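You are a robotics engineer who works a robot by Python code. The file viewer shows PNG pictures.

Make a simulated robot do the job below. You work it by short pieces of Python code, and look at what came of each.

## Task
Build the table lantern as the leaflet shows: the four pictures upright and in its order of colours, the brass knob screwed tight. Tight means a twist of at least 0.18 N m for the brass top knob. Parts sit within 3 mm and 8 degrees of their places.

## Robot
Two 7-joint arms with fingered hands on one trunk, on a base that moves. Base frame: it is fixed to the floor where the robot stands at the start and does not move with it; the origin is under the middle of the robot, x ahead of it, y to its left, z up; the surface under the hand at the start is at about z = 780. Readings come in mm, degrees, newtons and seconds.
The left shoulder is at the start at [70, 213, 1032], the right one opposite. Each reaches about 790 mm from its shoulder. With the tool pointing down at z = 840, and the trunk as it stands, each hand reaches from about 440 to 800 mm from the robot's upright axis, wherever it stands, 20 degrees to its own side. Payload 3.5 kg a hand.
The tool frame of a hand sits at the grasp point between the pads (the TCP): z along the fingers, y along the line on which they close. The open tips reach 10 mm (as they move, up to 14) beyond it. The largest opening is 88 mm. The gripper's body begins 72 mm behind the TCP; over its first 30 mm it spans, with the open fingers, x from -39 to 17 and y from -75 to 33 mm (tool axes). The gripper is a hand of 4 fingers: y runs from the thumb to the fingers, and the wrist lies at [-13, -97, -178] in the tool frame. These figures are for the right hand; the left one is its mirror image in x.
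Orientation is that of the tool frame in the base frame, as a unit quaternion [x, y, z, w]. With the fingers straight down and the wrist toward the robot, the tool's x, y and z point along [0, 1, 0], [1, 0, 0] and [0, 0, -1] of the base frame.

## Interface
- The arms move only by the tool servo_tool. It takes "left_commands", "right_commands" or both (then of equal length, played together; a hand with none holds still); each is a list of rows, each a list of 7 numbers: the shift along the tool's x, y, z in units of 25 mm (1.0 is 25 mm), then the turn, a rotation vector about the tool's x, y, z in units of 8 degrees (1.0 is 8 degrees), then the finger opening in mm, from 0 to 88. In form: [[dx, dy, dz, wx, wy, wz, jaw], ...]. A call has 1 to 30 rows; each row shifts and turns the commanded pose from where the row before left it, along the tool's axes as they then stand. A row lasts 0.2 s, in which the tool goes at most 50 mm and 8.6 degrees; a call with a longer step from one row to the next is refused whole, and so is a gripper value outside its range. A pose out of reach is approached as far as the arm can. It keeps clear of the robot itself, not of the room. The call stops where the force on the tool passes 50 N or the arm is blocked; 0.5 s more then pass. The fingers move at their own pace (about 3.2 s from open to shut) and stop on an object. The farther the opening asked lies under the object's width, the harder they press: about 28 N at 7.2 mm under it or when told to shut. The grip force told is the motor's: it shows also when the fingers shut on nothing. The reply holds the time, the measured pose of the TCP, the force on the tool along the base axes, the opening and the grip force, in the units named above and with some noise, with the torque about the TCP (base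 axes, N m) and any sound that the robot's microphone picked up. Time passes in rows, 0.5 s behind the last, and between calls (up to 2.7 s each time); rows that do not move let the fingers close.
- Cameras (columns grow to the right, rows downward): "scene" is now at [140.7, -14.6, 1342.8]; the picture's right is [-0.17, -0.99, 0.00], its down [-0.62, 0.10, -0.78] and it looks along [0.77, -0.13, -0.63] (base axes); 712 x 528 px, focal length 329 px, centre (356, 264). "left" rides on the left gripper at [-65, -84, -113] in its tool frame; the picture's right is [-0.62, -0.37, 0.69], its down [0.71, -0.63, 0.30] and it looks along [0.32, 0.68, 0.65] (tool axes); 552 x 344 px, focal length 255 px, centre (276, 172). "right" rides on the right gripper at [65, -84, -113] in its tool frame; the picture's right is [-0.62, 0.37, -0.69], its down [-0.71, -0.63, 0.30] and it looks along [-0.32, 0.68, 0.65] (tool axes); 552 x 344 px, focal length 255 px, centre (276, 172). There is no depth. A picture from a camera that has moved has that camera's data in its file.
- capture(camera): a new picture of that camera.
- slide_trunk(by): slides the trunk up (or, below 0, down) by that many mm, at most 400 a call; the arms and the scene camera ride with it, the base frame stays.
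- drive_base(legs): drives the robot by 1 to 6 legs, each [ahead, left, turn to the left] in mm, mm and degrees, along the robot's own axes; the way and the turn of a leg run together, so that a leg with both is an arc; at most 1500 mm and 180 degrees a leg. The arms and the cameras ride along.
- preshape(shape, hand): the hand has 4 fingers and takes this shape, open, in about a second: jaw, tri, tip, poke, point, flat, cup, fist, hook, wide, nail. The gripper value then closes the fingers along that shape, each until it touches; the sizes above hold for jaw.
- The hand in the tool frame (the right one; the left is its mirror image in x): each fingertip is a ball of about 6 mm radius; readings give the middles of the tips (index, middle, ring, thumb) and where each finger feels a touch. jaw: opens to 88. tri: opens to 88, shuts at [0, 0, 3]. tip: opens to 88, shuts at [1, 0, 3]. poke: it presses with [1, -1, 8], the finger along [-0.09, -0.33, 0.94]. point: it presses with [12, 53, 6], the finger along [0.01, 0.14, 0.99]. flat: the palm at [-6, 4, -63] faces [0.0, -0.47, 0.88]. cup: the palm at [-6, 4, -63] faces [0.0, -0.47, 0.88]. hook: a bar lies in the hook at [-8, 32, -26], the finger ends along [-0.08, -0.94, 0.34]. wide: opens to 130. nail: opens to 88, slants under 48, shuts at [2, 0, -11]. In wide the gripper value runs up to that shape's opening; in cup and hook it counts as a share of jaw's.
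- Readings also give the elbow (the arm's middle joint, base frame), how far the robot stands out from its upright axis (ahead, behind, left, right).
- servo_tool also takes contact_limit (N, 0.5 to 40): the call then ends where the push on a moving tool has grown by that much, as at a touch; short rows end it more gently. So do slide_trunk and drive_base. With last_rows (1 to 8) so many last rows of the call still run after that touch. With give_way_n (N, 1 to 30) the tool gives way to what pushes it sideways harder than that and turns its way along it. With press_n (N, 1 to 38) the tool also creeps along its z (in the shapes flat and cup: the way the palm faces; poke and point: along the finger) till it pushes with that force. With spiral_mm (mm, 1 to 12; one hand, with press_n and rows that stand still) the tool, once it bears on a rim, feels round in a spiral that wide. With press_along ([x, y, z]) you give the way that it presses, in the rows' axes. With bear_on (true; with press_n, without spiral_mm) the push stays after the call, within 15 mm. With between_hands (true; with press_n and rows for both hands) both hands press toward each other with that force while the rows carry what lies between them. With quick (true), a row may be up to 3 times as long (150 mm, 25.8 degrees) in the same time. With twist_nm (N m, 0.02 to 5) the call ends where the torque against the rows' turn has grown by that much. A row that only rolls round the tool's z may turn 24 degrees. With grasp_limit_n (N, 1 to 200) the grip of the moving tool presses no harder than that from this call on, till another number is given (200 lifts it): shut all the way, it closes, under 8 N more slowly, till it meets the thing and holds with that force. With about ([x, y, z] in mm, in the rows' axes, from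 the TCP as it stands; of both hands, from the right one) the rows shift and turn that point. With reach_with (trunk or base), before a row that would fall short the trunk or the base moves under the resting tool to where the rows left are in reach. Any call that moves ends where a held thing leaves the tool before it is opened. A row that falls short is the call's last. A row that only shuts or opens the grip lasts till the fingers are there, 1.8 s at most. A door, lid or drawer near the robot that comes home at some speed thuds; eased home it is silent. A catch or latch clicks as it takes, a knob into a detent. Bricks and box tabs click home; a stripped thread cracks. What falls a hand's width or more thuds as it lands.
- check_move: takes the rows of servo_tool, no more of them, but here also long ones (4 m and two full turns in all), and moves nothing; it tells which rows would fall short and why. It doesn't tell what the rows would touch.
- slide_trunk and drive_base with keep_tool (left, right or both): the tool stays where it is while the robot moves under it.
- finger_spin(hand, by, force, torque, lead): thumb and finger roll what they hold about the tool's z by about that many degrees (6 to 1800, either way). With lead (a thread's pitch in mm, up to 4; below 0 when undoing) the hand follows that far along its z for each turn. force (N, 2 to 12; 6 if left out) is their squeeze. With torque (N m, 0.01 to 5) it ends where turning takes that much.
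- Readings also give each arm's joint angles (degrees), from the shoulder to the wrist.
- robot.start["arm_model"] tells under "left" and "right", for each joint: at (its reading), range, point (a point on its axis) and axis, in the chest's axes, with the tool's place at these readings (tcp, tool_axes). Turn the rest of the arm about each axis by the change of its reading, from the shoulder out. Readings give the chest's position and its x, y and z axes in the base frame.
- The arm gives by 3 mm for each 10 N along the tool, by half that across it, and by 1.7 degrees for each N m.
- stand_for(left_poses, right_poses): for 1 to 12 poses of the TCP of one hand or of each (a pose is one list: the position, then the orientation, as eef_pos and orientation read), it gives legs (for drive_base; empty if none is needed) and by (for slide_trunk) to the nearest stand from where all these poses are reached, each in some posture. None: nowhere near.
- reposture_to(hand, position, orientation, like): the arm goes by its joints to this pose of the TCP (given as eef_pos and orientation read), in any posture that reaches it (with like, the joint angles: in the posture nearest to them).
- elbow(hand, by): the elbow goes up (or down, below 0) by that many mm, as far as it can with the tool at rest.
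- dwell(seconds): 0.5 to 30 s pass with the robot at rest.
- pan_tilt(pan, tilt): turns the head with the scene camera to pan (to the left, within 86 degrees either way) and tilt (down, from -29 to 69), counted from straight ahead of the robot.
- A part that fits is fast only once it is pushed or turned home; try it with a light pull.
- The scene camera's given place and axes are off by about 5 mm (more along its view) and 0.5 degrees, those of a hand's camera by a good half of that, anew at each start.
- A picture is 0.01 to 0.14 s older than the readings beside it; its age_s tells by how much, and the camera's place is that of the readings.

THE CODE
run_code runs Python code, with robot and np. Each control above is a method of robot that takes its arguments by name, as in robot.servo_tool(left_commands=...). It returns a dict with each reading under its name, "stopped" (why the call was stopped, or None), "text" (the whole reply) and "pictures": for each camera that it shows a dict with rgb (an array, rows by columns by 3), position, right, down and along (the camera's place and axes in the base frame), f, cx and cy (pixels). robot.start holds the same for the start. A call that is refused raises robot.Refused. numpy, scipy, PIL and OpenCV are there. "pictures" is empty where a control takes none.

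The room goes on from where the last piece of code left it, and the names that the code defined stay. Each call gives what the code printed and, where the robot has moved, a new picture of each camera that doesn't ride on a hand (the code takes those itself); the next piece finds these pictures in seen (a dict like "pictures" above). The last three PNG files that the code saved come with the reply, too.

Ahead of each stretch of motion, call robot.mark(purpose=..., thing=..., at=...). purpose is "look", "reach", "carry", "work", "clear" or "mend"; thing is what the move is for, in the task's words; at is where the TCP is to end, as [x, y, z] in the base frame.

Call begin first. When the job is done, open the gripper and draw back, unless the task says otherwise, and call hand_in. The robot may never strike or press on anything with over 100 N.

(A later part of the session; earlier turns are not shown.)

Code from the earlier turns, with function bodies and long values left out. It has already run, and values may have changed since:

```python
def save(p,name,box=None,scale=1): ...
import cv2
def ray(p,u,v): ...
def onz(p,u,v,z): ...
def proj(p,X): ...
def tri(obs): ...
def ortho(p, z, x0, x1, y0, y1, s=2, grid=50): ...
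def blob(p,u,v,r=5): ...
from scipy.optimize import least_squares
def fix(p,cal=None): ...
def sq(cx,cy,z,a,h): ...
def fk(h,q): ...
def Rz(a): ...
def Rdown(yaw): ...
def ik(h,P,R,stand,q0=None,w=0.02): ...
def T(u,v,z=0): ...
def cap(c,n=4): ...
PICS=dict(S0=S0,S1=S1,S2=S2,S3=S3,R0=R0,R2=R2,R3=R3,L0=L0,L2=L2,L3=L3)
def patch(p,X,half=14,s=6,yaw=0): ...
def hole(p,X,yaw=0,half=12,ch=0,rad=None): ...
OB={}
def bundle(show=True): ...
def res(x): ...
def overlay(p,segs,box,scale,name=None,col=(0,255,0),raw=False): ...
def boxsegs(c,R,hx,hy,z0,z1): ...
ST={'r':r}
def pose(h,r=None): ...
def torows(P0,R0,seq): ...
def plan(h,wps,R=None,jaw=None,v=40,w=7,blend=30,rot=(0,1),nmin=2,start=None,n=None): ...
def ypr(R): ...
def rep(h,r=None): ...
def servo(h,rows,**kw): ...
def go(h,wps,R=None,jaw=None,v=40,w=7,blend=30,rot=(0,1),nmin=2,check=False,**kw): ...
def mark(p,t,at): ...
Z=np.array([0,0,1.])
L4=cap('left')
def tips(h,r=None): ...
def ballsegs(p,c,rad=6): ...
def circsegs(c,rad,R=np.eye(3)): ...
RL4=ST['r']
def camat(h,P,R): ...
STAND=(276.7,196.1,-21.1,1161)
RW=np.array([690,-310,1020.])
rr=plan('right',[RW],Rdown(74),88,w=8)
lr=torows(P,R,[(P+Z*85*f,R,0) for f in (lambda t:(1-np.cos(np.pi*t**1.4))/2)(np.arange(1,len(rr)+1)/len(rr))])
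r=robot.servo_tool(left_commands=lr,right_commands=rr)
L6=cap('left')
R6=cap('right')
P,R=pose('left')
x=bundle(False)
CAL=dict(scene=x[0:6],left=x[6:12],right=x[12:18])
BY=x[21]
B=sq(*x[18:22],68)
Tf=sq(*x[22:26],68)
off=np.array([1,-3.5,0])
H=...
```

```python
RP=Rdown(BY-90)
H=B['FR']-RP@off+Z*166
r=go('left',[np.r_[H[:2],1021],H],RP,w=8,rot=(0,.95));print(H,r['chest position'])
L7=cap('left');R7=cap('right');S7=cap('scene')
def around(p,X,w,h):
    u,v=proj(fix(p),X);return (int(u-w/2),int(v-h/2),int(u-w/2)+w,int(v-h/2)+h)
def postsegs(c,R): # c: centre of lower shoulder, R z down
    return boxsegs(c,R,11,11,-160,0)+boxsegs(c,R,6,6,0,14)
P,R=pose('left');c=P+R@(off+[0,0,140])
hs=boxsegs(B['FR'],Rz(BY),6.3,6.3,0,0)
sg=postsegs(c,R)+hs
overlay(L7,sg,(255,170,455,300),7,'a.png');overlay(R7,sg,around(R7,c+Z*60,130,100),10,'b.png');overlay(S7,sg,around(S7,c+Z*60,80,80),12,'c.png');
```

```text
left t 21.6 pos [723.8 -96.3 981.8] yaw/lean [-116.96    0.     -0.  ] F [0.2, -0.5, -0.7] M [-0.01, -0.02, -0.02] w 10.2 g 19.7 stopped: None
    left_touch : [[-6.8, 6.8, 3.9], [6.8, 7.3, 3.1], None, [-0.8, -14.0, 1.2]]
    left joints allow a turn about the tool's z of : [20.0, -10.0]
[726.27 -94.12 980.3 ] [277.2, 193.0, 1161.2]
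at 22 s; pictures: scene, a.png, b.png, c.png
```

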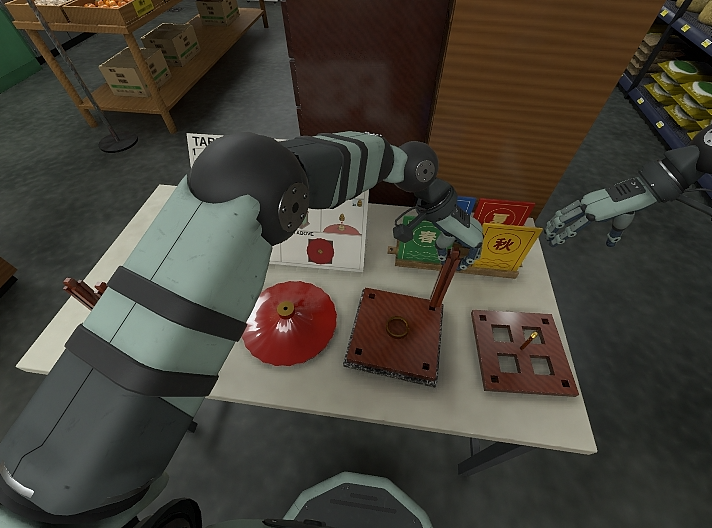

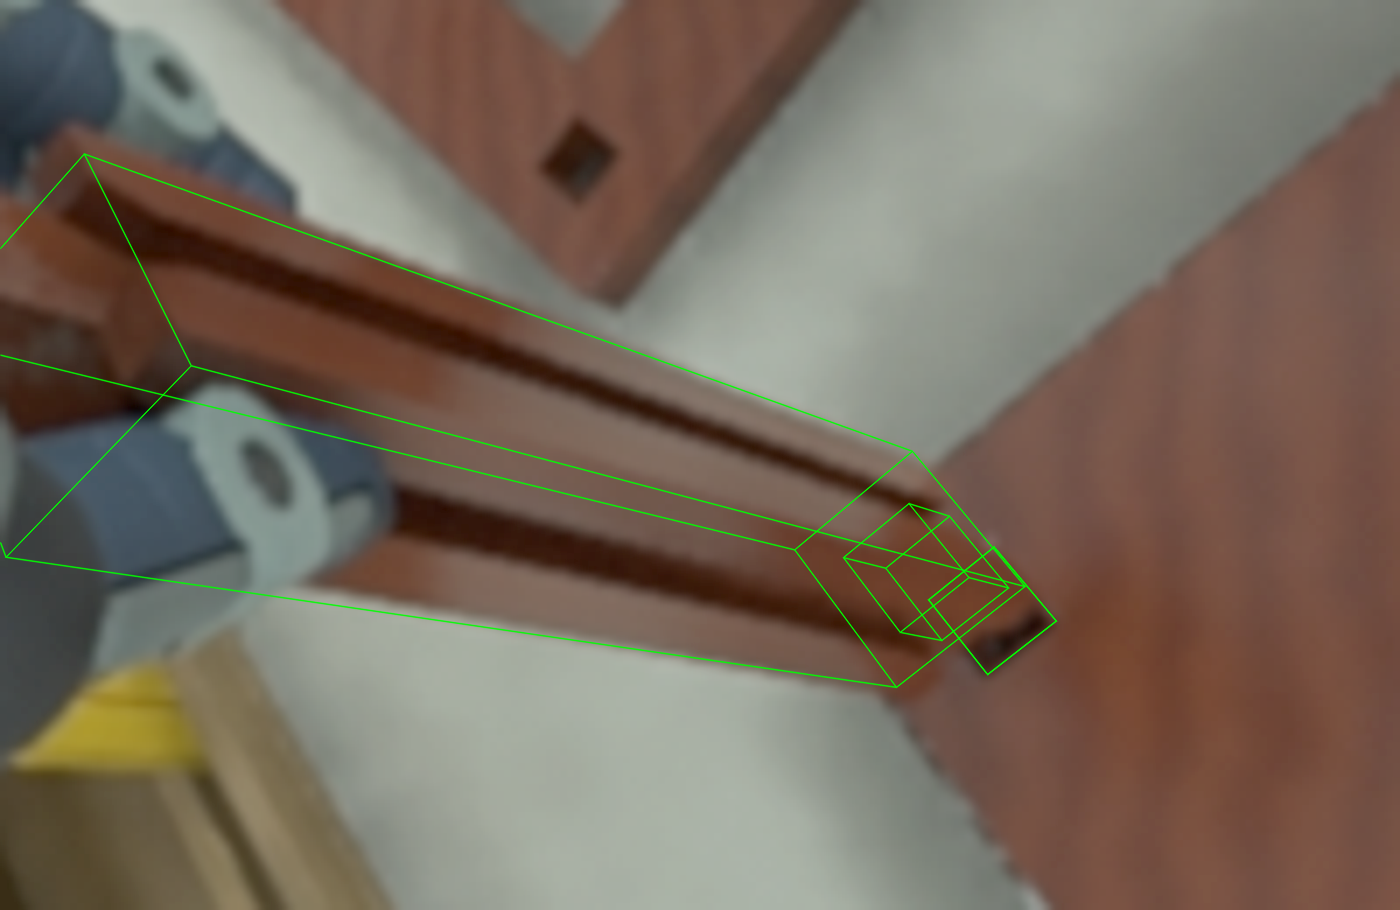

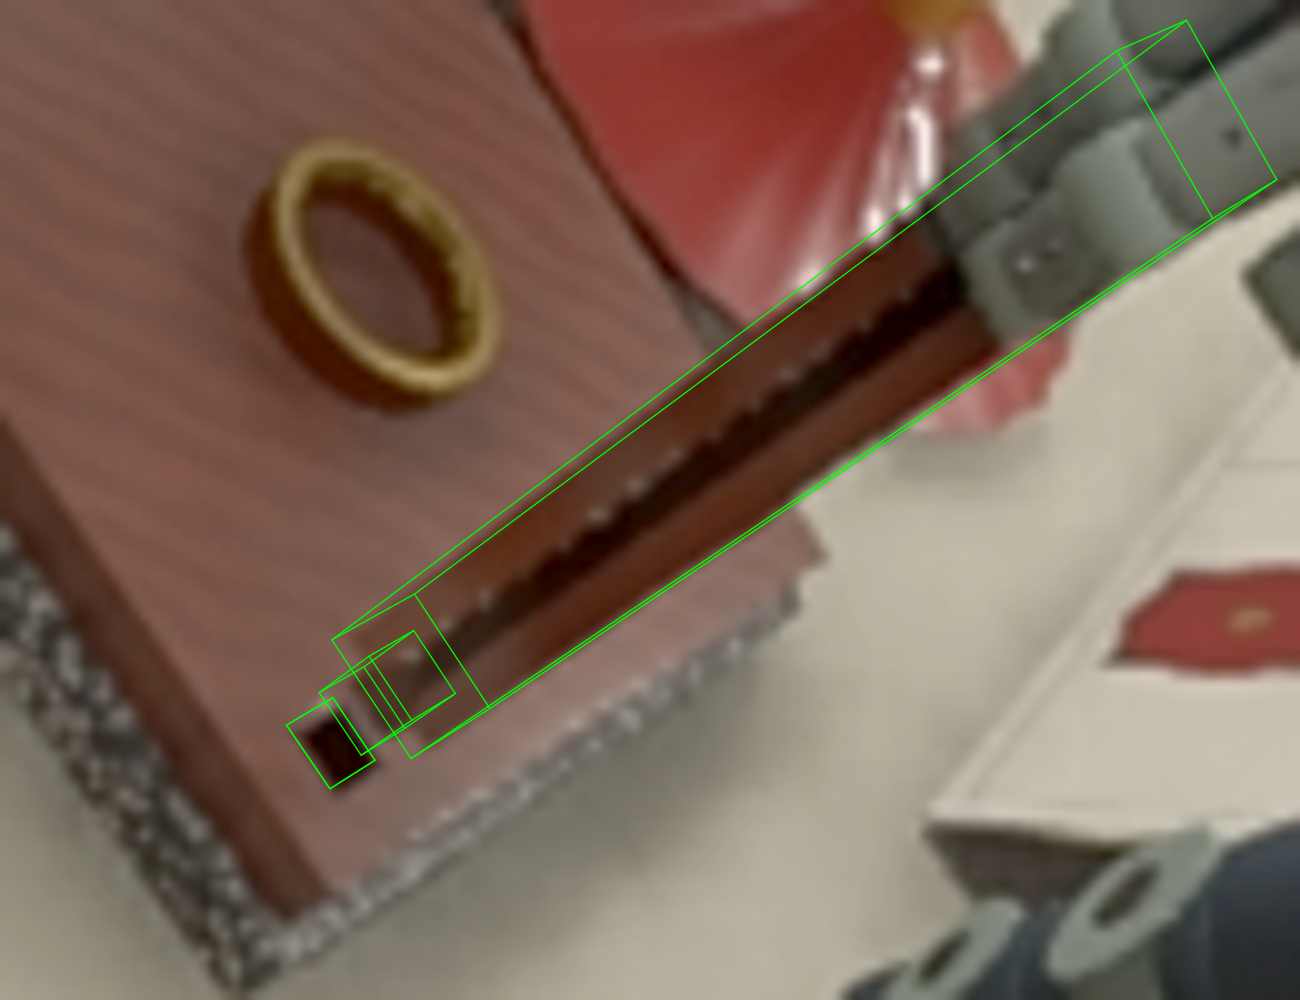

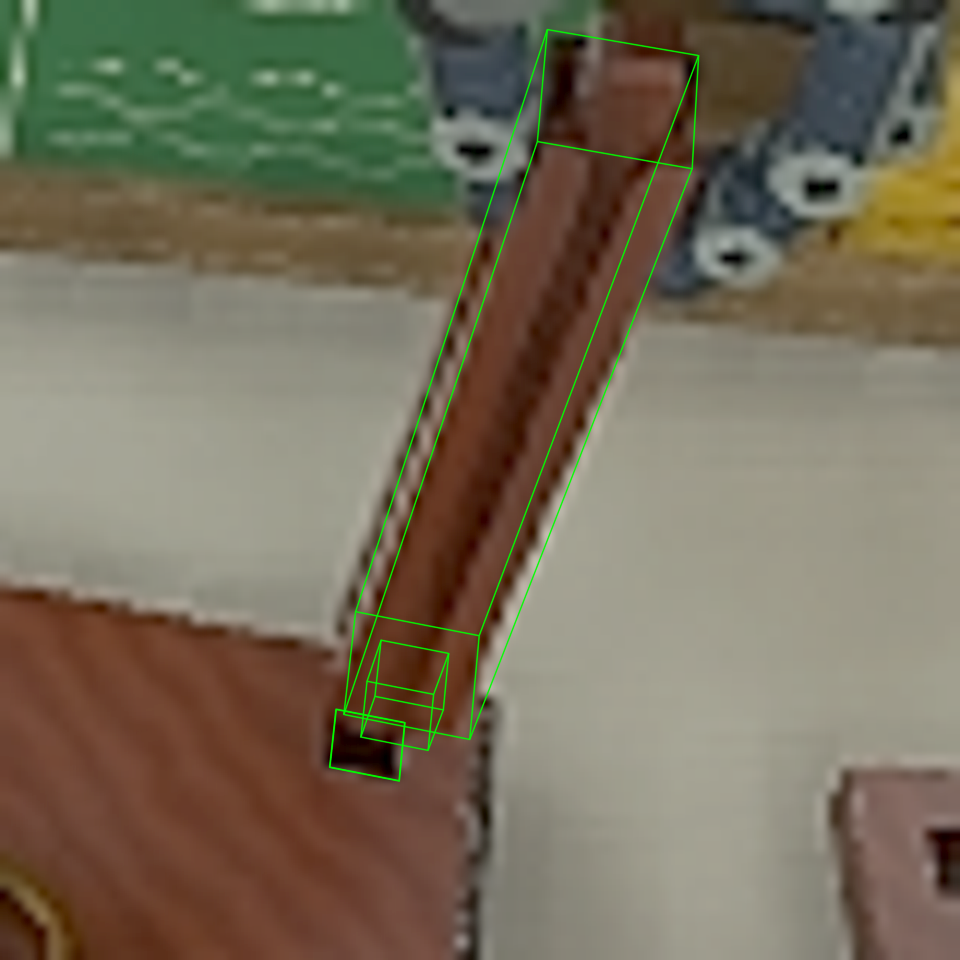

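```python
from scipy.ndimage import map_coordinates,gaussian_filter1d
def samp(p,uv):
    im=np.sqrt(p['rgb'].astype(float)/255)*255
    return np.stack([map_coordinates(im[...,k],[uv[...,1]-.5,uv[...,0]-.5],order=1,mode='nearest') for k in range(3)],-1)
def edge(q,A,Bp,rng=3.,pol=0,ref=None):
    a,b=proj(q,A),proj(q,Bp);d=b-a;L=np.linalg.norm(d);d/=L;n=np.array([-d[1],d[0]])
    H_,W_=q['rgb'].shape[:2]
    if min(a[0],b[0],a[1],b[1])<3 or max(a[0],b[0])>W_-3 or max(a[1],b[1])>H_-3: return None
    if ref is not None and (proj(q,(A+Bp)/2+ref)-proj(q,(A+Bp)/2))@n<0: n=-n
    s=np.arange(-rng-1,rng+1.01,.1);t=np.linspace(0,1,max(4,int(L*2)))
    uv=a+t[:,None,None]*(b-a)+s[None,:,None]*n
    pr=samp(q,uv).mean(0);g=gaussian_filter1d(pr,5,axis=0,order=1,mode='nearest')*10
    m=np.linalg.norm(g,axis=1) if pol==0 else np.clip(pol*g.sum(1)/1.7,0,None)
    pk=[i for i in range(10,len(s)-10) if m[i]>=m[i-1] and m[i]>m[i+1] and m[i]>6]
    if not pk: return None
    i=max(pk,key=lambda i:m[i]*np.exp(-.5*(s[i]/rng)**2))
    return (a+b)/2+s[i]*n,n,m[i]
def linedist(q,A,Bp,pt):
    a,b=proj(q,A),proj(q,Bp);d=(b-a)/np.linalg.norm(b-a);return (pt-a)@[-d[1],d[0]]
def register(p,marks):
    # small pose correction of one picture from known holes
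    ob=[(X,hole(p,X,yw)[0]) for X,yw in marks];c=p['cam']
    f=lambda d:np.r_[np.concatenate([(proj(fix(p,{c:CAL[c]+d}),X)-uv)/.2 for X,uv in ob]),d/[.7,.7,.7,.07,.07,.07]]
    s=least_squares(f,np.zeros(6),loss='soft_l1');print(' reg',c,f(np.zeros(6))[:-6]*.2,'->',s.fun[:-6]*.2)
    return fix(p,{c:CAL[c]+s.x})
def postR(x,yaw):
    z=np.array([x[0]-x[2],x[1]-x[3],-160.]);z/=np.linalg.norm(z);y=Rdown(yaw+x[4])[:,1];y=y-z*(y@z);y/=np.linalg.norm(y)
    return np.stack([np.cross(y,z),y,z],1)
def fitpost(qs,c,yaw,top=None,hw=11.,gw=2.6,zs=np.arange(-122,-10,14.),rngs=(4,2.5,1.5)):
    top=c if top is None else top
    x=np.r_[c[:2],top[:2],0,hw,gw];x0=x.copy()
    def seg(x,e,z):
        R=postR(x,yaw);o=np.r_[x[:2],c[2]];l=e[0]*x[5]+e[1]*x[6]
        return o+R@np.r_[l,z],o+R@np.r_[l,z+14]
    for rng in rngs:
        R=postR(x,yaw);obs=[]
        for q in qs:
            cl=(R.T@(q['position']-np.r_[x[:2],c[2]]))[:2];E=[]
            cs=[np.array(a,float) for a in [(1,1),(1,-1),(-1,-1),(-1,1)]]
            ang=[np.arctan2(cl[0]*(cl-a*11)[1]-cl[1]*(cl-a*11)[0],cl@(cl-a*11)) for a in cs]
            for i in (np.argmin(ang),np.argmax(ang)): E.append(((cs[i],np.zeros(2)),0,None))
            for nn in [(1,0),(-1,0),(0,1),(0,-1)]:
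                nn=np.array(nn,float);tt=nn[::-1].copy()
                if (cl-nn*11)@nn/np.linalg.norm(cl)>.4:
                    for s_ in (1,-1): E.append(((nn,tt*s_),1,R@np.r_[tt*s_,0]))
            for e,pol,ref in E:
                for z in zs:
                    o=edge(q,*seg(x,e,z),rng*(.5 if q['cam']=='scene' else 1),pol,ref)
                    if o: obs.append((q,e,z,o[0],min(1,o[2]/30)))
        f=lambda x:np.r_[[linedist(q,*seg(x,e,z),pt)*w/.3 for q,e,z,pt,w in obs],(x-x0)/[5,5,4,4,3,.3,.3]]
        s=least_squares(f,x,loss='cauchy');x=s.x
    print('post fit',x,'n',len(obs),'med res px',np.median(np.abs(s.fun))*.3,'sd',np.sqrt(np.diag(np.linalg.pinv(s.jac.T@s.jac))))
    return np.r_[x[:2],c[2]],postR(x,yaw)
TY=-17.3
qL=register(L7,[(Tf['FL'],TY)]);qR=register(R7,[(B[k],BY) for k in ['NR','NL']]+[(Tf['FL'],TY)]);qS=register(S7,[(B[k],BY) for k in ['NR','NL','FL']]+[(Tf['FL'],TY)])
for qs in ([qL],[qR,qS],[qL,qR,qS]):
    cc,RR=fitpost(qs,c,BY-90);print(R.T@(cc-P),ypr(RR),'tip-hole',cc+RR[:,2]*14-B['FR'])
sg=postsegs(cc,RR)+hs
overlay(qL,sg,(255,170,455,300),7,'a.png',raw=True);overlay(qR,sg,around(R7,c+Z*60,130,100),10,'b.png',raw=True);overlay(qS,sg,around(S7,c+Z*60,80,80),12,'c.png',raw=True);
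```

```text
reg left [0.48 0.22] -> [0.04 0.02]
 reg right [-1.12 -1.13 -0.7  -0.9  -0.74 -0.79] -> [-0.23 -0.12 -0.01  0.03  0.1   0.01]
 reg scene [0.53 0.34 0.15 0.31 0.22 0.06 0.19 0.24] -> [ 0.27  0.07 -0.07  0.06  0.01 -0.16 -0.09  0.01]
post fit [727.41 -92.31 724.6  -94.08   1.01  11.05   2.45] n 48 med res px 0.12292414272271712 sd [0.49 2.49 0.51 2.44 0.66 0.23 0.12]
[  1.41  -5.19 140.  ] [-115.67    1.01    0.63] tip-hole [-1.08 -0.72 13.51]
post fit [726.29 -90.77 724.05 -93.79   1.6   10.55   2.57] n 62 med res px 0.0791689981326586 sd [0.25 0.38 0.33 0.46 1.14 0.12 0.1 ]
[ -0.29  -6.06 140.  ] [-115.09    0.8     1.08] tip-hole [-2.25  0.93 13.51]
post fit [726.99 -90.95 724.54 -93.69   0.09  10.91   2.51] n 108 med res px 0.1710092343035932 sd [0.13 0.4  0.17 0.53 0.54 0.05 0.08]
[  0.42  -6.21 140.  ] [-116.6     0.88    0.98] tip-hole [-1.53  0.73 13.51]
at 22 s; pictures: a.png, b.png, c.png
```

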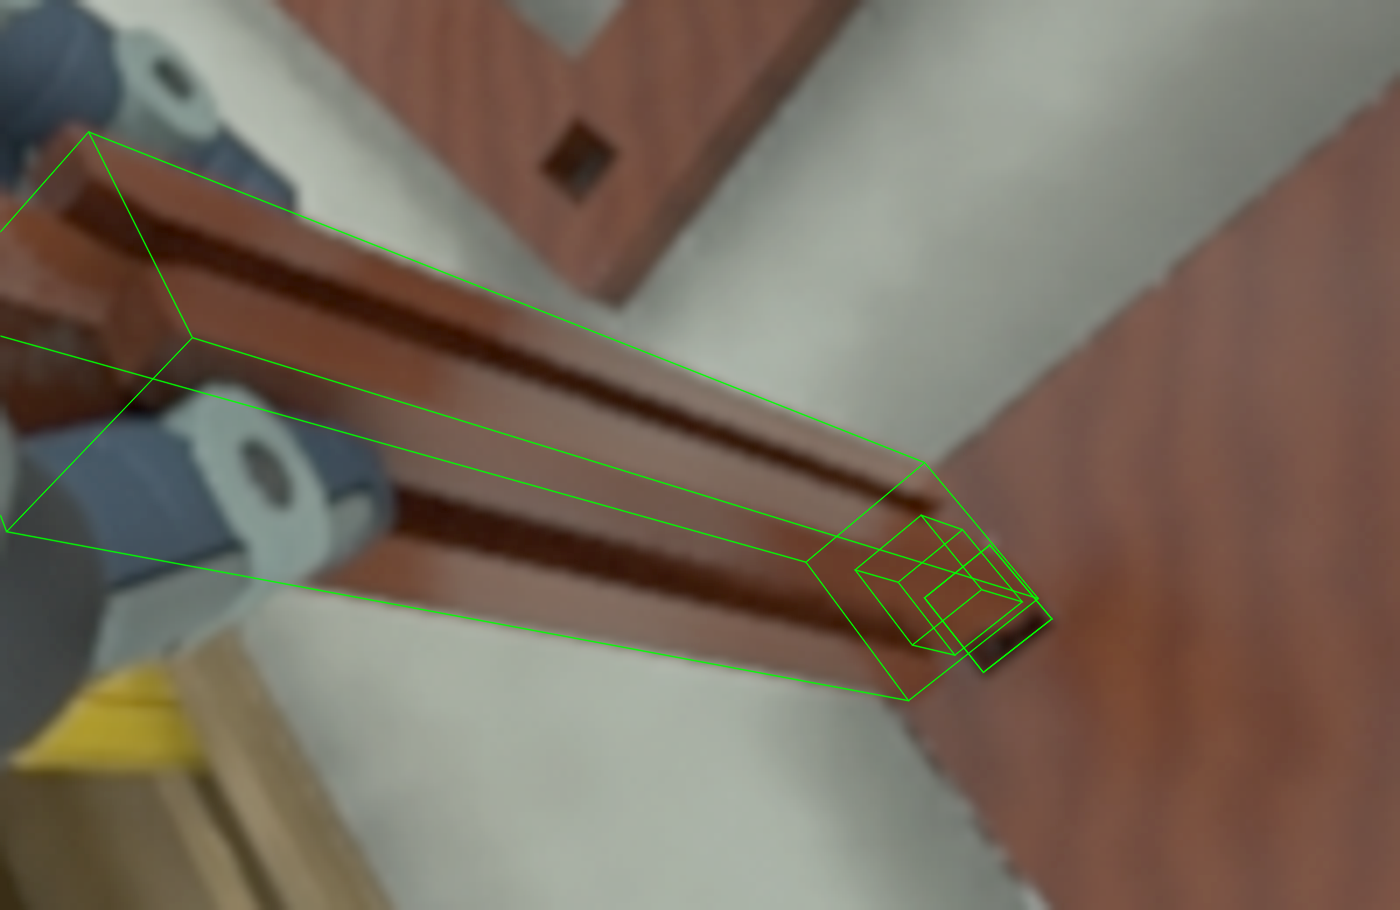

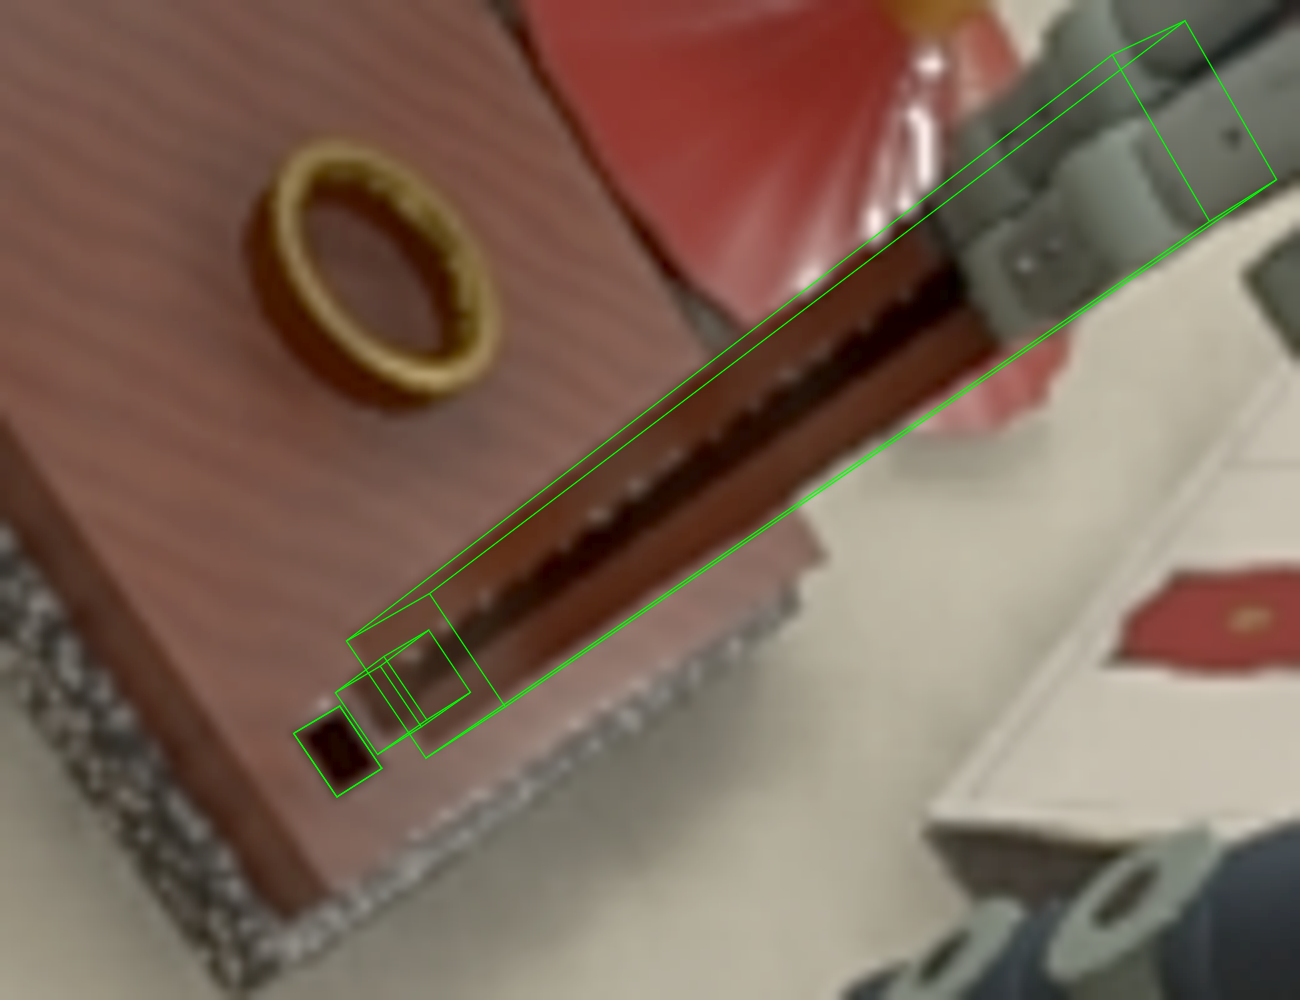

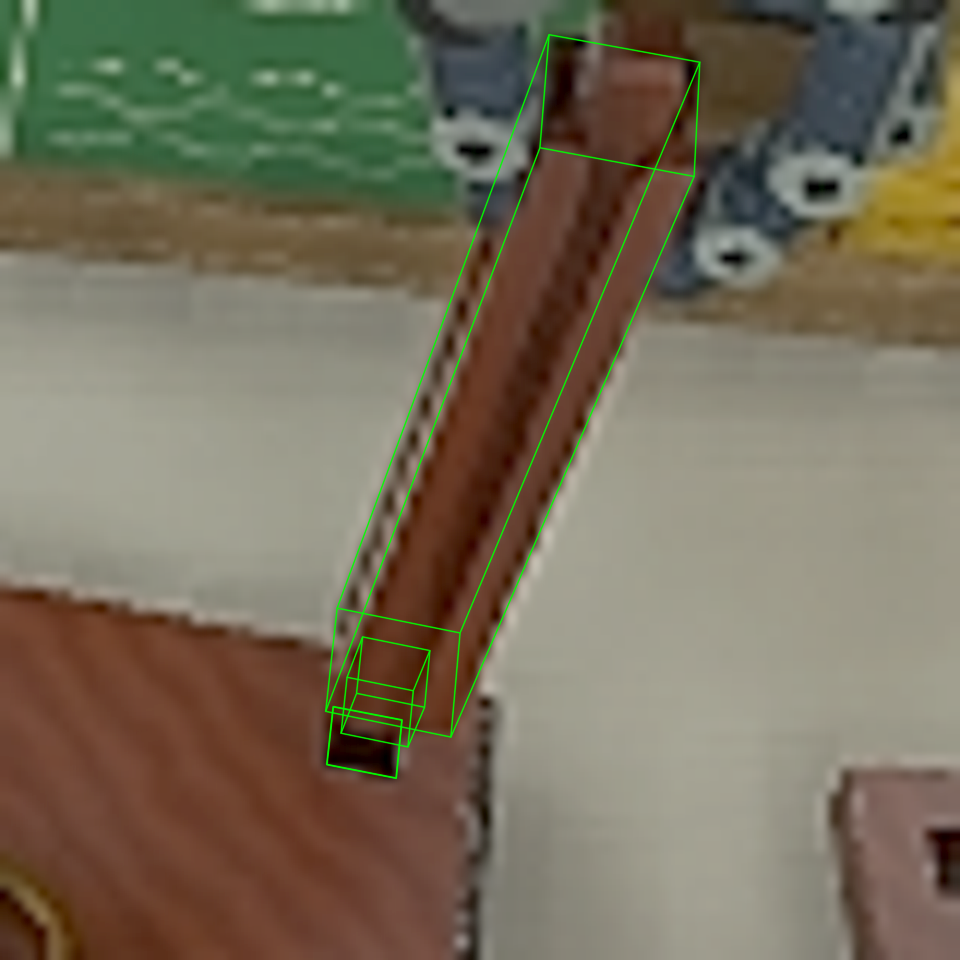

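```python
def aim(h,cobj,Robj,cgoal,Rgoal):
    P,R=pose(h);D=Rgoal@Robj.T
    return cgoal+D@(P-cobj),D@R
Pg,Rg=aim('left',cc,RR,B['FR'],RP);print(Pg,ypr(Rg))
r=go('left',[Pg+Z*19],Rg,v=5)
r=go('left',[Pg+Z*16,Pg-Z*5],Rg,v=4,blend=1,contact_limit=6);print(r['left_fingertips'])
R8=cap('right');overlay(R8,hs,around(R8,B['FR']+Z*60,130,100),10,'b.png');
```

```text
[727.69 -94.38 954.4 ] [-117.05   -0.88   -0.98]
left t 22.5 pos [728.8 -95.9 970.6] yaw/lean [-116.93   -0.77   -0.76] F [-0.1, -0.3, -0.7] M [0.0, -0.01, 0.0] w 11.4 g 19.0 stopped: None
    left_touch : [[-4.7, 7.0, 4.3], [6.6, 8.2, 3.0], None, [-1.4, -13.9, 1.1]]
    left joints allow a turn about the tool's z of : [20.0, -20.0]
left t 24.0 pos [727.5 -92.5 968. ] yaw/lean [-116.96   -0.82   -0.98] F [1.1, 0.5, 0.9] M [0.03, -0.01, 0.02] w 10.4 g 26.7 stopped: stopped in row 5 (left hand): the force on the tool changed by as much as was asked; the commanded pose now lies on the row's line, as far along as the tool got
    left_touch : [[-7.1, 5.7, 3.5], [4.7, 7.5, 2.9], None, [-1.7, -13.8, 0.3]]
    left joints allow a turn about the tool's z of : [20.0, -20.0]
    stopped in row 5 (left hand) : the force on the tool changed by as much as was asked; the commanded pose now lies on the row's line, as far along as the tool got
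[[-7.1, 9.1, 3.5], [4.8, 10.1, 3.0], [20.8, -3.4, -56.0], [-2.6, -14.1, 2.3]]
at 24 s; pictures: scene, b.png
```

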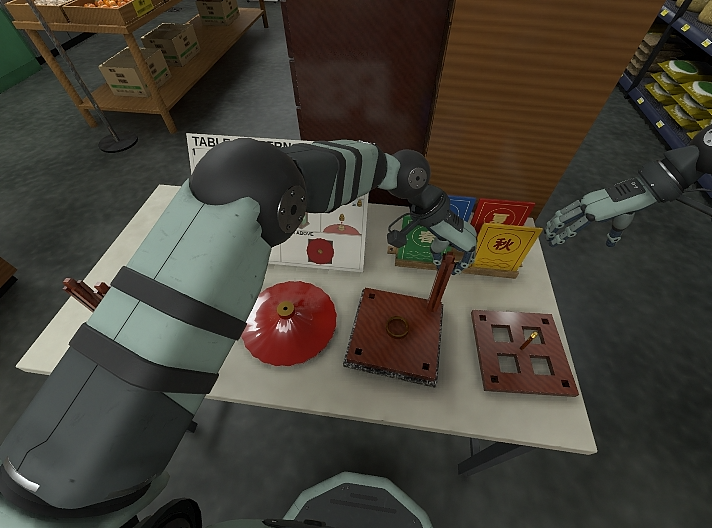

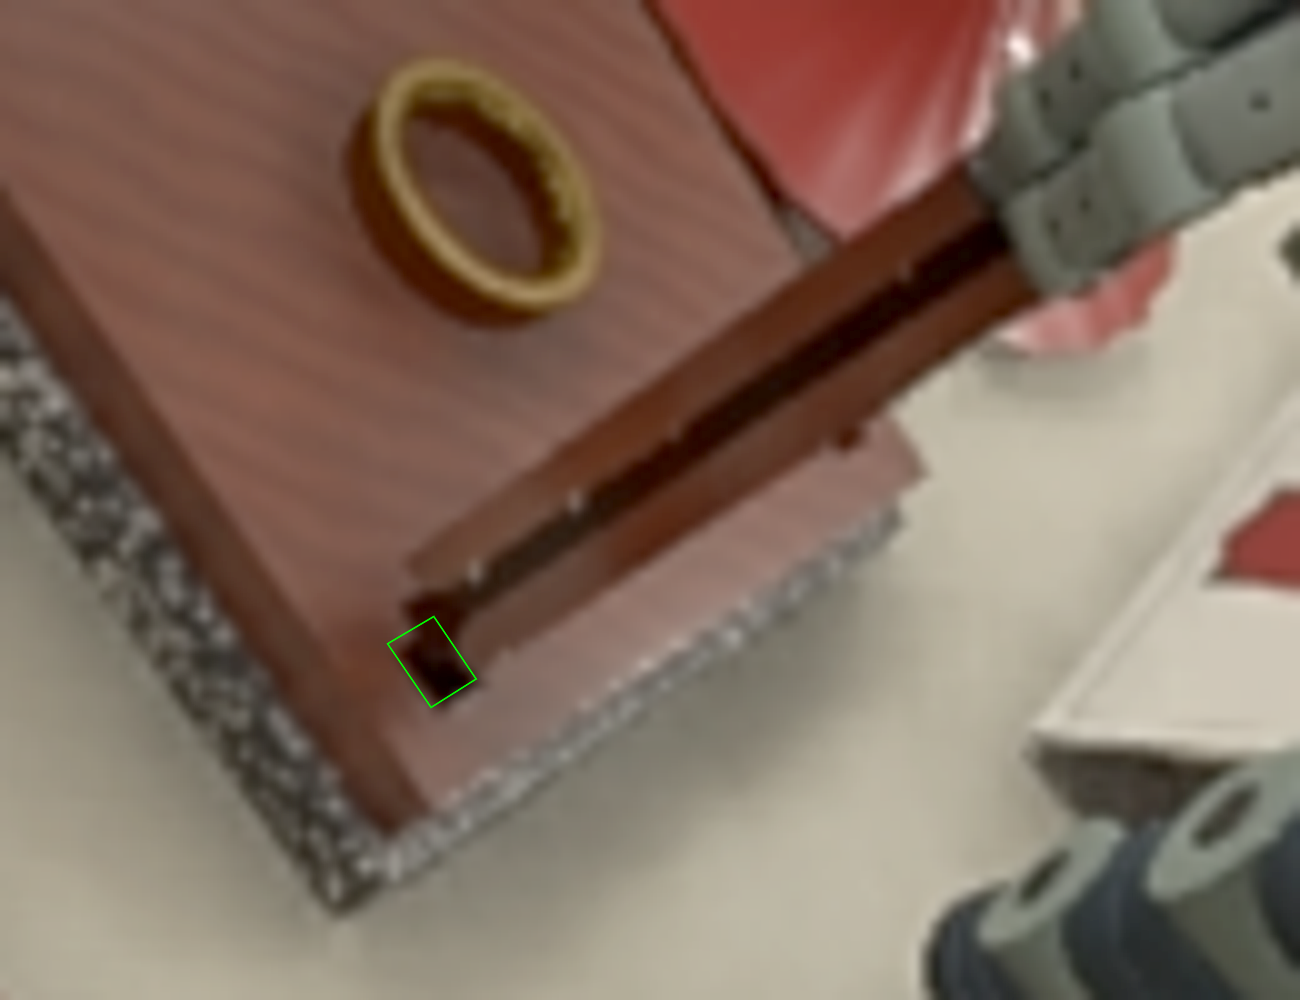

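```python
def lookpost(k,marksR,marksS,marksL,c0=None,show=True,zoff=140):
    global qL,qR,qS
    Lx,Rx,Sx=cap('left'),cap('right'),cap('scene')
    P,R=pose('left');c=P+R@[0.5,-5,zoff] if c0 is None else c0;top=P+R@[0,-3,-20]
    mk=lambda ms:[((B[m[1:]],BY) if m[0]=='b' else (Tf[m[1:]],TY)) for m in ms]
    qL,qR,qS=[register(p,mk(m)) if m else fix(p) for p,m in [(Lx,marksL),(Rx,marksR),(Sx,marksS)]]
    cc,RR=fitpost([qL,qR,qS],c,BY-90,top,rngs=(6,4,2.5,1.5));print('in tool',R.T@(cc-P),ypr(RR),'tip-hole',cc+RR[:,2]*14-B[k])
    sg=postsegs(cc,RR)+boxsegs(B[k],Rz(BY),6.3,6.3,0,0)
    a=overlay(qL,sg,(255,170,455,300),5,raw=True);b=overlay(qR,sg,around(Rx,c+Z*60,130,100),6.5,raw=True);d=overlay(qS,sg,around(Sx,c+Z*60,80,81),8,raw=True)
    save(a,'a.png');save(np.hstack([b[:648],d]),'b.png')
    return cc,RR
cc,RR=lookpost('FR',['bNR','bNL','tFL'],['bNR','bNL','bFL','tFL'],['tFL'])
```

```text
reg left [-0.59 -0.02] -> [-0.05 -0.  ]
 reg right [-1.13 -0.99 -0.7  -0.83 -0.9  -0.6 ] -> [-0.17 -0.09  0.02 -0.01  0.05  0.03]
 reg scene [0.6  0.33 0.19 0.23 0.2  0.08 0.27 0.27] -> [ 0.3   0.07 -0.06 -0.   -0.04 -0.11 -0.04  0.05]
post fit [725.34 -86.16 727.27 -88.79  -2.68  11.04   2.44] n 107 med res px 0.18035294440510072 sd [0.15 0.46 0.18 0.54 0.53 0.07 0.08]
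in tool [ -4.09  -7.72 139.96] [-119.38   -0.69    0.94] tip-hole [-3.56  5.5  -0.37]
at 24 s; pictures: a.png, b.png
```

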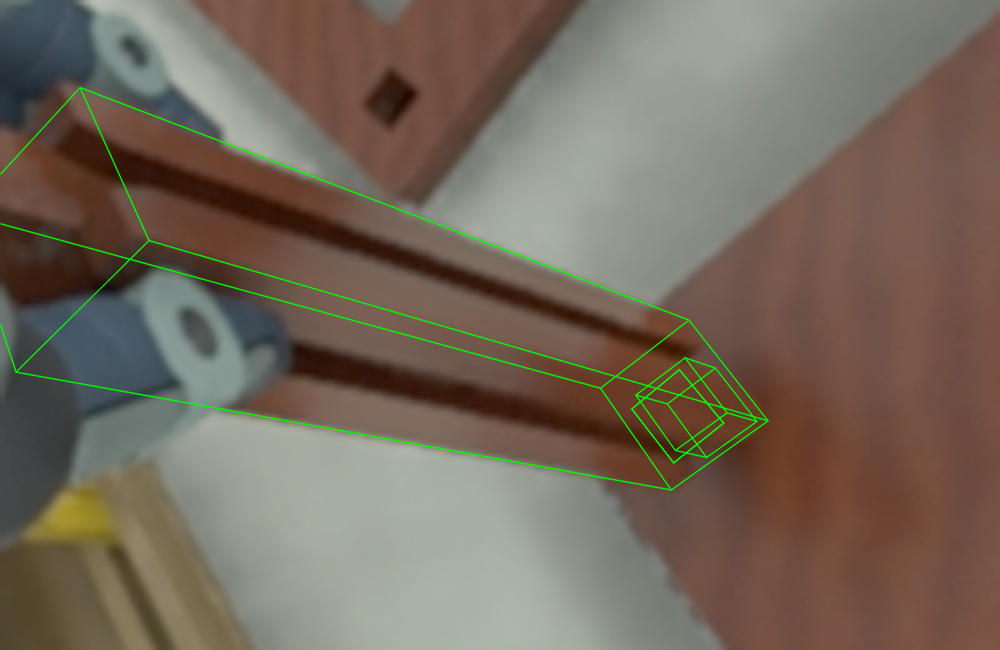

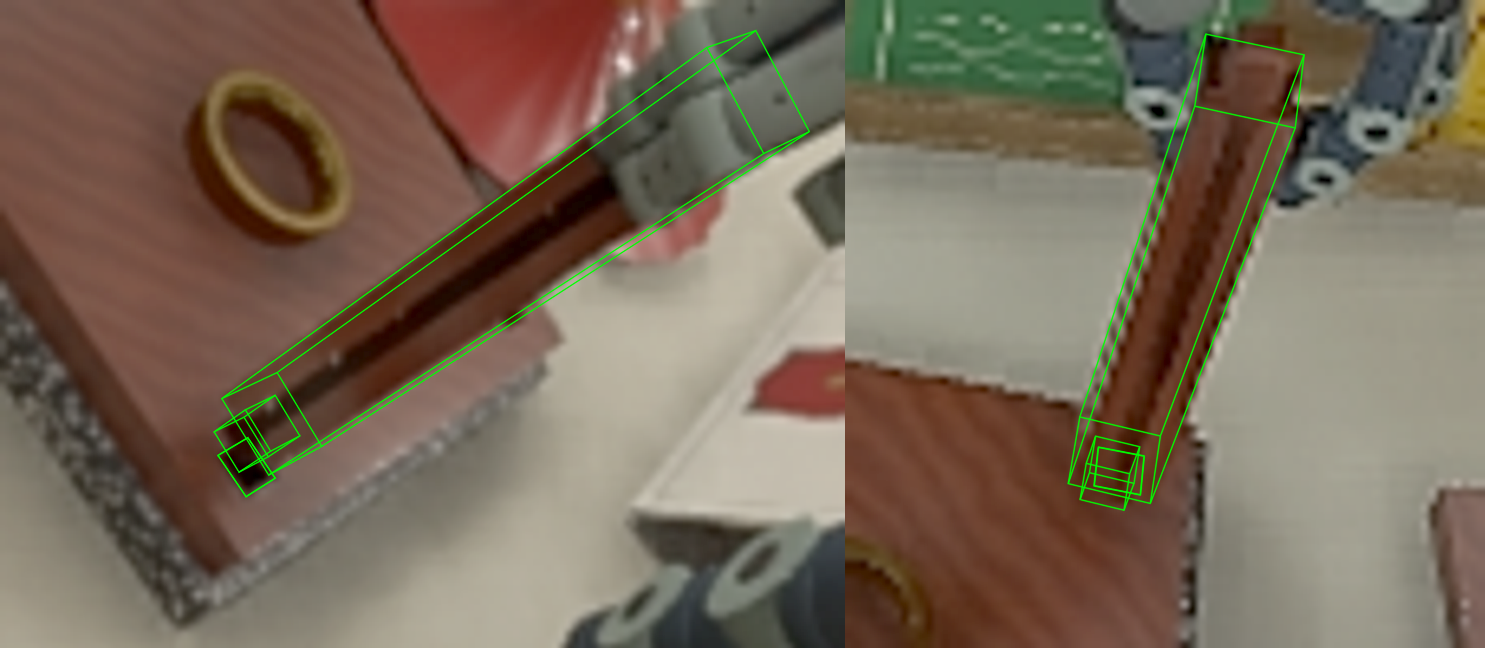

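```python
P,R=pose('left');print('cam in tool',R.T@(qL['raw']['position']-P),ST['r']['chest position'])
d=B['FR']-(cc+RR[:,2]*14);d[2]=0
mark('mend','first post',P+d-Z*14)
r=go('left',[P+Z*3,P+Z*3+d],Rz(1.5)@R,v=3,blend=1.5);print(P+d+Z*3,r['left_fingertips'],r['chest position'])
cc,RR=lookpost('FR',['bNR','bNL','tFL'],['bNR','bNL','bFL','tFL'],['tFL'])
P,R=pose('left');print('cam in tool',R.T@(qL['raw']['position']-P))
```

```text
cam in tool [ -65.7   -83.91 -113.12] [277.3, 192.8, 1161.2]
left t 26.0 pos [731.4 -98.2 970.2] yaw/lean [-115.65   -1.09   -1.16] F [-0.1, -1.0, -0.6] M [0.0, -0.04, -0.01] w 11.4 g 19.9 stopped: None
    left_touch : [[-7.0, 6.4, 3.3], [7.3, 6.0, 2.6], None, [-2.0, -14.6, 1.1]]
    left joints allow a turn about the tool's z of : [20.0, -20.0]
[731.06 -98.   971.  ] [[-6.1, 10.2, 3.1], [7.7, 9.7, 2.6], [20.8, -3.4, -56.0], [-1.8, -14.7, 2.4]] [277.3, 192.9, 1161.2]
 reg left [-0.48 -0.48] -> [-0.04 -0.04]
 reg right [-1.23 -1.13 -0.77 -0.85 -0.83 -0.66] -> [-0.24 -0.17 -0.01  0.04  0.11  0.04]
 reg scene [0.55 0.42 0.2  0.31 0.19 0.1  0.22 0.3 ] -> [ 0.27  0.11 -0.03  0.02 -0.04 -0.15 -0.07  0.03]
post fit [727.31 -93.75 734.07 -94.     2.22   9.47   5.13] n 64 med res px 0.11801341412664963 sd [0.2  0.42 0.24 0.56 0.63 0.05 0.16]
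in tool [ -4.45  -5.96 140.02] [-114.43   -2.42    0.09] tip-hole [-2.02 -2.29  1.83]
cam in tool [ -67.49  -84.51 -114.22]
at 26 s; pictures: scene, a.png, b.png
```

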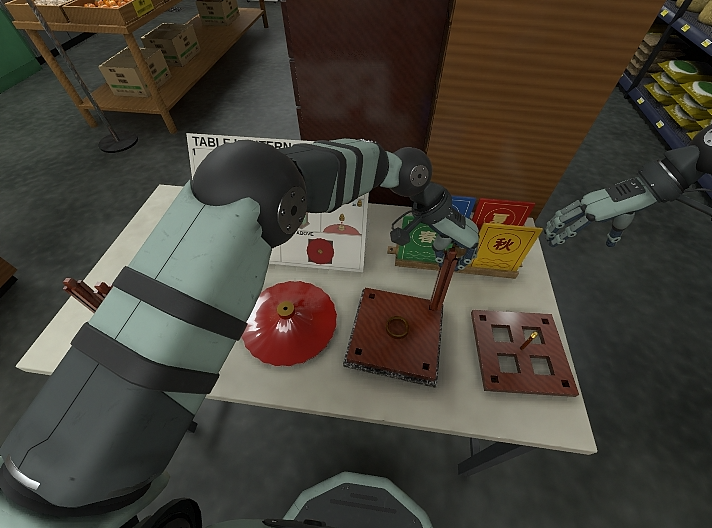

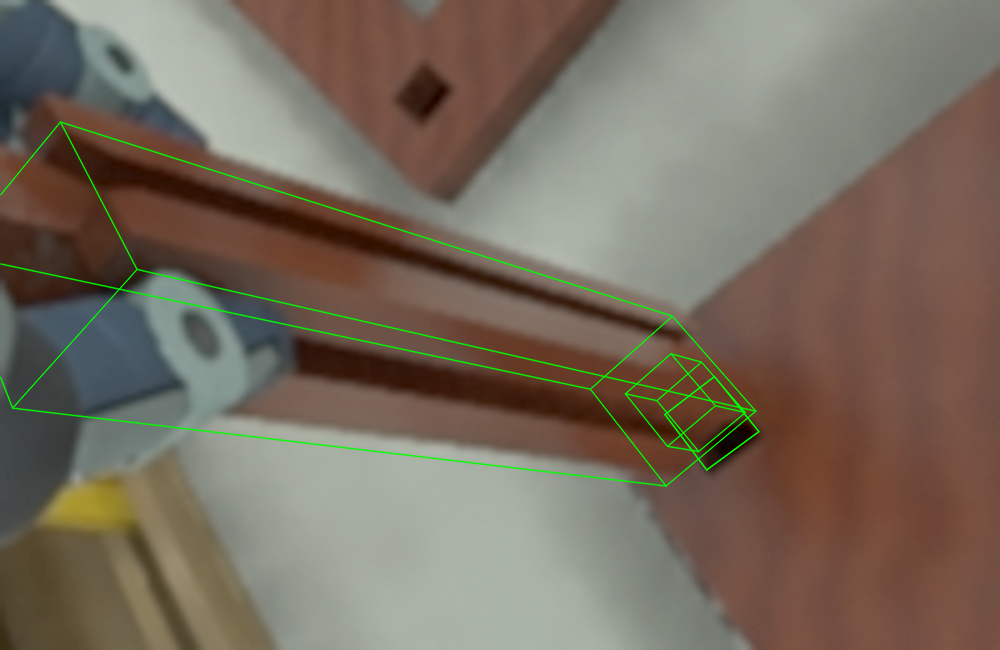

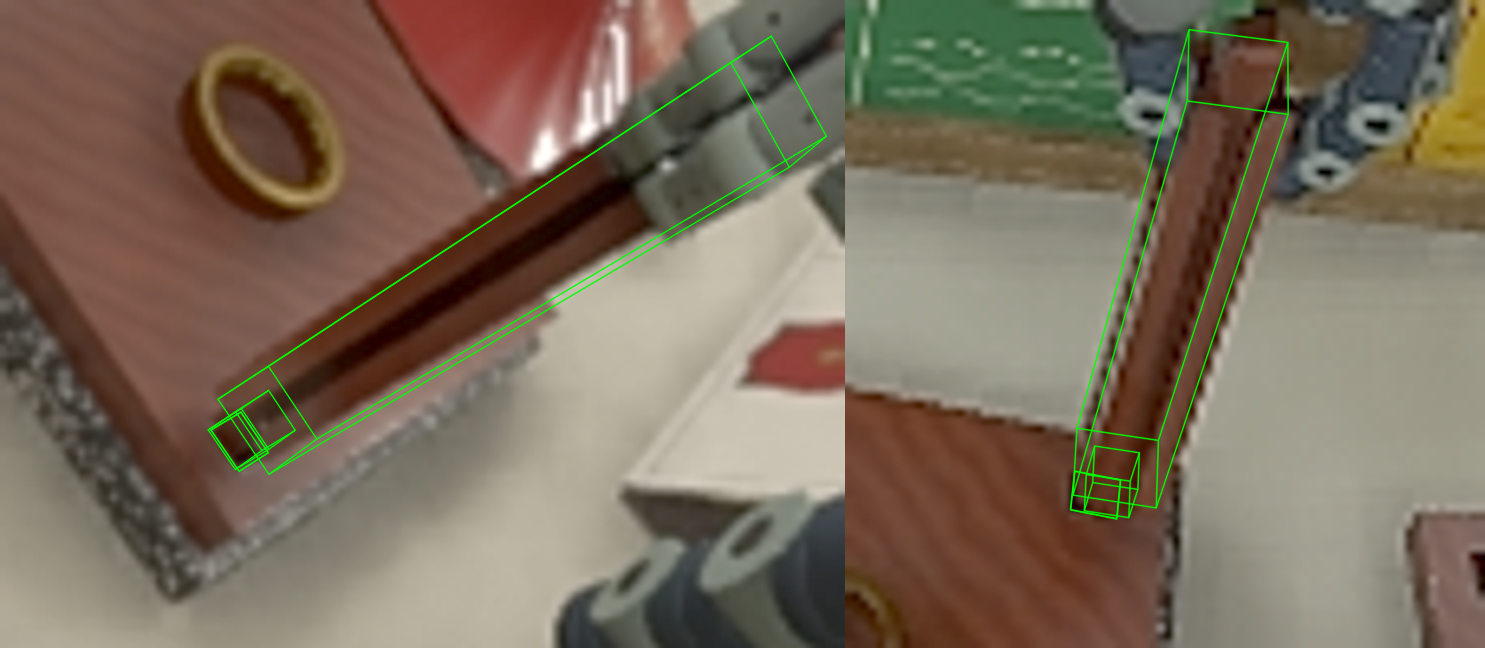

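```python
ims=[]
for i in range(8):
    rr_=robot.capture(camera='left');p=rr_['pictures']['left'];ims.append(p['rgb'].astype(float))
    print(rr_['taken'],p['position'],p['along']*100,p['age_s'],np.abs(cv2.GaussianBlur(ims[-1]-ims[0],(0,0),1.5))[170:300,255:455].mean().round(2))
print(rr_['text']);print(qL['raw'])
for n,p,r_ in [('L4',L4,RL4)]:
    P,R=pose('left',r_);print(R.T@(p['position']-P),R.T@p['right'],R.T@p['down'],R.T@p['along'])
```

```text
[ 709.3    9.5 1082.7] [ -1.33 -77.01 -63.78] 0.032 0.0
 [ 709.3    9.5 1082.7] [ -1.33 -77.01 -63.78] 0.032 1.06
 [ 709.3    9.5 1082.7] [ -1.33 -77.01 -63.78] 0.032 6.99
 [ 709.3    9.5 1082.7] [ -1.33 -77.01 -63.78] 0.032 7.02
 [ 709.3    9.5 1082.7] [ -1.33 -77.01 -63.78] 0.032 4.23
 [ 709.3    9.5 1082.7] [ -1.33 -77.01 -63.78] 0.032 2.01
 [ 709.3    9.5 1082.7] [ -1.33 -77.01 -63.78] 0.032 6.15
 [ 709.3    9.5 1082.7] [ -1.33 -77.01 -63.78] 0.032 7.79
taken
{'position': array([ 709.3,    9.5, 1082.7]), 'right': array([-0.41,  0.59, -0.7 ]), 'down': array([ 0.91,  0.25, -0.33]), 'along': array([-0.01, -0.77, -0.64])}
[ -66.48  -84.54 -114.  ] [-0.62 -0.37  0.69] [ 0.71 -0.63  0.3 ] [0.32 0.68 0.65]
at 26 s; pictures: none, as the robot has not moved
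```

```python
def prep(q):
    if 'im' not in q:
        im=(np.sqrt(q['rgb'].astype(np.float32)/255)*255);q['im']=im
        b=cv2.GaussianBlur(im,(0,0),.7);q['gx']=cv2.Sobel(b,cv2.CV_32F,1,0)/8;q['gy']=cv2.Sobel(b,cv2.CV_32F,0,1)/8
    return q
def rs(im,uv):
    sh=uv.shape[:-1];u=(uv.reshape(-1,sh[-1],2)-.5).astype(np.float32)
    return cv2.remap(im,u[...,0],u[...,1],cv2.INTER_LINEAR,borderMode=cv2.BORDER_REPLICATE).reshape(*sh,-1)
def samp(p,uv): return rs(prep(p)['im'],uv).astype(float)
def postedges(q,o,R):
    cl=(R.T@(q['position']-o))[:2];E=[]
    cs=[np.array(a,float) for a in [(1,1),(1,-1),(-1,-1),(-1,1)]]
    ang=[np.arctan2(cl[0]*(cl-a*11)[1]-cl[1]*(cl-a*11)[0],cl@(cl-a*11)) for a in cs]
    for i in (np.argmin(ang),np.argmax(ang)): E.append((cs[i]*11,0,None))
    for nn in [(1,0),(-1,0),(0,1),(0,-1)]:
        nn=np.array(nn,float);tt=nn[::-1].copy()
        if (cl-nn*11)@nn/np.linalg.norm(cl)>.4:
            for s_ in (1,-1): E.append((nn*11+tt*s_*2.5,1,R@np.r_[tt*s_,0]))
    return E
def fitpost(qs,c,yaw,top=None,zs=np.arange(-122,-10,14.),rngs=(2,1.5),span=(8,8,5,5,4),N=2500):
    top=c if top is None else top
    x0=np.r_[c[:2],top[:2],0];R=postR(x0,yaw);ES=[postedges(prep(q),c,R) for q in qs]
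    zz=np.linspace(zs[0],zs[-1]+14,24)
    LP=[np.array([[np.r_[e[0],z] for z in zz] for e in E]) for E in ES];NN=[]
    for q,E,lp in zip(qs,ES,LP):
        uv=proj(q,c+lp@R.T);d=uv[:,-1]-uv[:,0];n=np.stack([-d[:,1],d[:,0]],1);n/=np.linalg.norm(n,axis=1)[:,None]
        for i,e in enumerate(E):
            if e[1] and (proj(q,c+lp[i,0]@R.T+e[2])-uv[i,0])@n[i]<0: n[i]*=-1
        NN.append(n)
    def score(x):
        R=postR(x,yaw);o=np.r_[x[:2],c[2]];S=0
        for q,E,lp,n in zip(qs,ES,LP,NN):
            uv=proj(q,o+lp@R.T);g=rs(q['gx'],uv)*n[:,None,0:1]+rs(q['gy'],uv)*n[:,None,1:2]
            pol=np.array([e[1] for e in E])[:,None]
            m=np.where(pol,g.sum(-1)/1.7,np.linalg.norm(g,axis=-1));S+=np.tanh(m/35).mean(1).sum()
        return S
    rg=np.random.default_rng(0);X=x0+rg.uniform(-1,1,(N,5))*span
    for it in range(6):
        sc=np.array([score(x) for x in X]);el=X[np.argsort(-sc)[:30]]
        X=np.vstack([el[:5],rg.multivariate_normal(el.mean(0),np.cov(el.T)*1.3,300)])
    x=el[0]
    def seg(x,e,z):
        R=postR(x,yaw);o=np.r_[x[:2],c[2]];return o+R@np.r_[e,z],o+R@np.r_[e,z+14]
    for rng in rngs:
        obs=[]
        for q,E in zip(qs,ES):
            for e,pol,ref in E:
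                for z in zs:
                    o=edge(q,*seg(x,e,z),rng*(.6 if q['cam']=='scene' else 1),pol,ref)
                    if o: obs.append((q,e,z,o[0],min(1,o[2]/30)))
        f=lambda x:np.r_[[linedist(q,*seg(x,e,z),pt)*w/.3 for q,e,z,pt,w in obs],(x-x0)/[6,6,5,5,3]]
        s=least_squares(f,x,loss='cauchy');x=s.x
    print('post fit',x,'coarse',el[0],'score',round(score(x),2),'n',len(obs),'med res px',round(np.median(np.abs(s.fun))*.3,2))
    return np.r_[x[:2],c[2]],postR(x,yaw)
def camtcp(p):
    raw=p.get('raw',p);sg_=1 if p['cam']=='right' else -1
    return raw['position']-pose(p['cam'])[1]@[65*sg_,-84,-113]
def lookpost(k,marksR,marksS,marksL,zoff=140):
    global qL,qR,qS
    Lx,Rx,Sx=cap('left'),cap('right'),cap('scene')
    P,R=pose('left');c=P+R@[-1,-5,zoff];top=P+R@[0,-3,-20]
    mk=lambda ms:[((B[m[1:]],BY) if m[0]=='b' else (Tf[m[1:]],TY)) for m in ms]
    qL,qR,qS=[register(p,mk(m)) if m else fix(p) for p,m in [(Lx,marksL),(Rx,marksR),(Sx,marksS)]]
    cc,RR=fitpost([qL,qR,qS],c,BY-90,top);print('camtcp-reading',camtcp(Lx)-P,'in tool',R.T@(cc-P),ypr(RR),'tip-hole',cc+RR[:,2]*14-B[k])
    sg=postsegs(cc,RR)+boxsegs(B[k],Rz(BY),6.3,6.3,0,0)
    a=overlay(qL,sg,(255,170,455,300),5,raw=True);b=overlay(qR,sg,around(Rx,c+Z*60,130,100),6.5,raw=True);d=overlay(qS,sg,around(Sx,c+Z*60,80,81),8,raw=True)
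    save(a,'a.png');save(np.hstack([b[:648],d]),'b.png')
    return cc,RR
cc,RR=lookpost('FR',['bNR','bNL','tFL'],['bNR','bNL','bFL','tFL'],['tFL'])
```

```text
reg left [-0.48 -0.48] -> [-0.04 -0.04]
 reg right [-1.22 -1.13 -0.76 -0.86 -0.84 -0.66] -> [-0.24 -0.16 -0.    0.03  0.1   0.04]
 reg scene [0.54 0.42 0.19 0.31 0.18 0.09 0.22 0.3 ] -> [ 0.27  0.1  -0.04  0.02 -0.04 -0.16 -0.07  0.03]
post fit [724.76 -93.43 731.19 -93.72   2.76] coarse [724.77 -93.96 731.23 -93.13   3.9 ] score 9.69 n 109 med res px 0.2
camtcp-reading [-2.    1.56  1.23] in tool [ -6.88  -5.14 140.05] [-113.9    -2.3     0.11] tip-hole [-4.53 -1.97  1.85]
at 26 s; pictures: a.png, b.png
```

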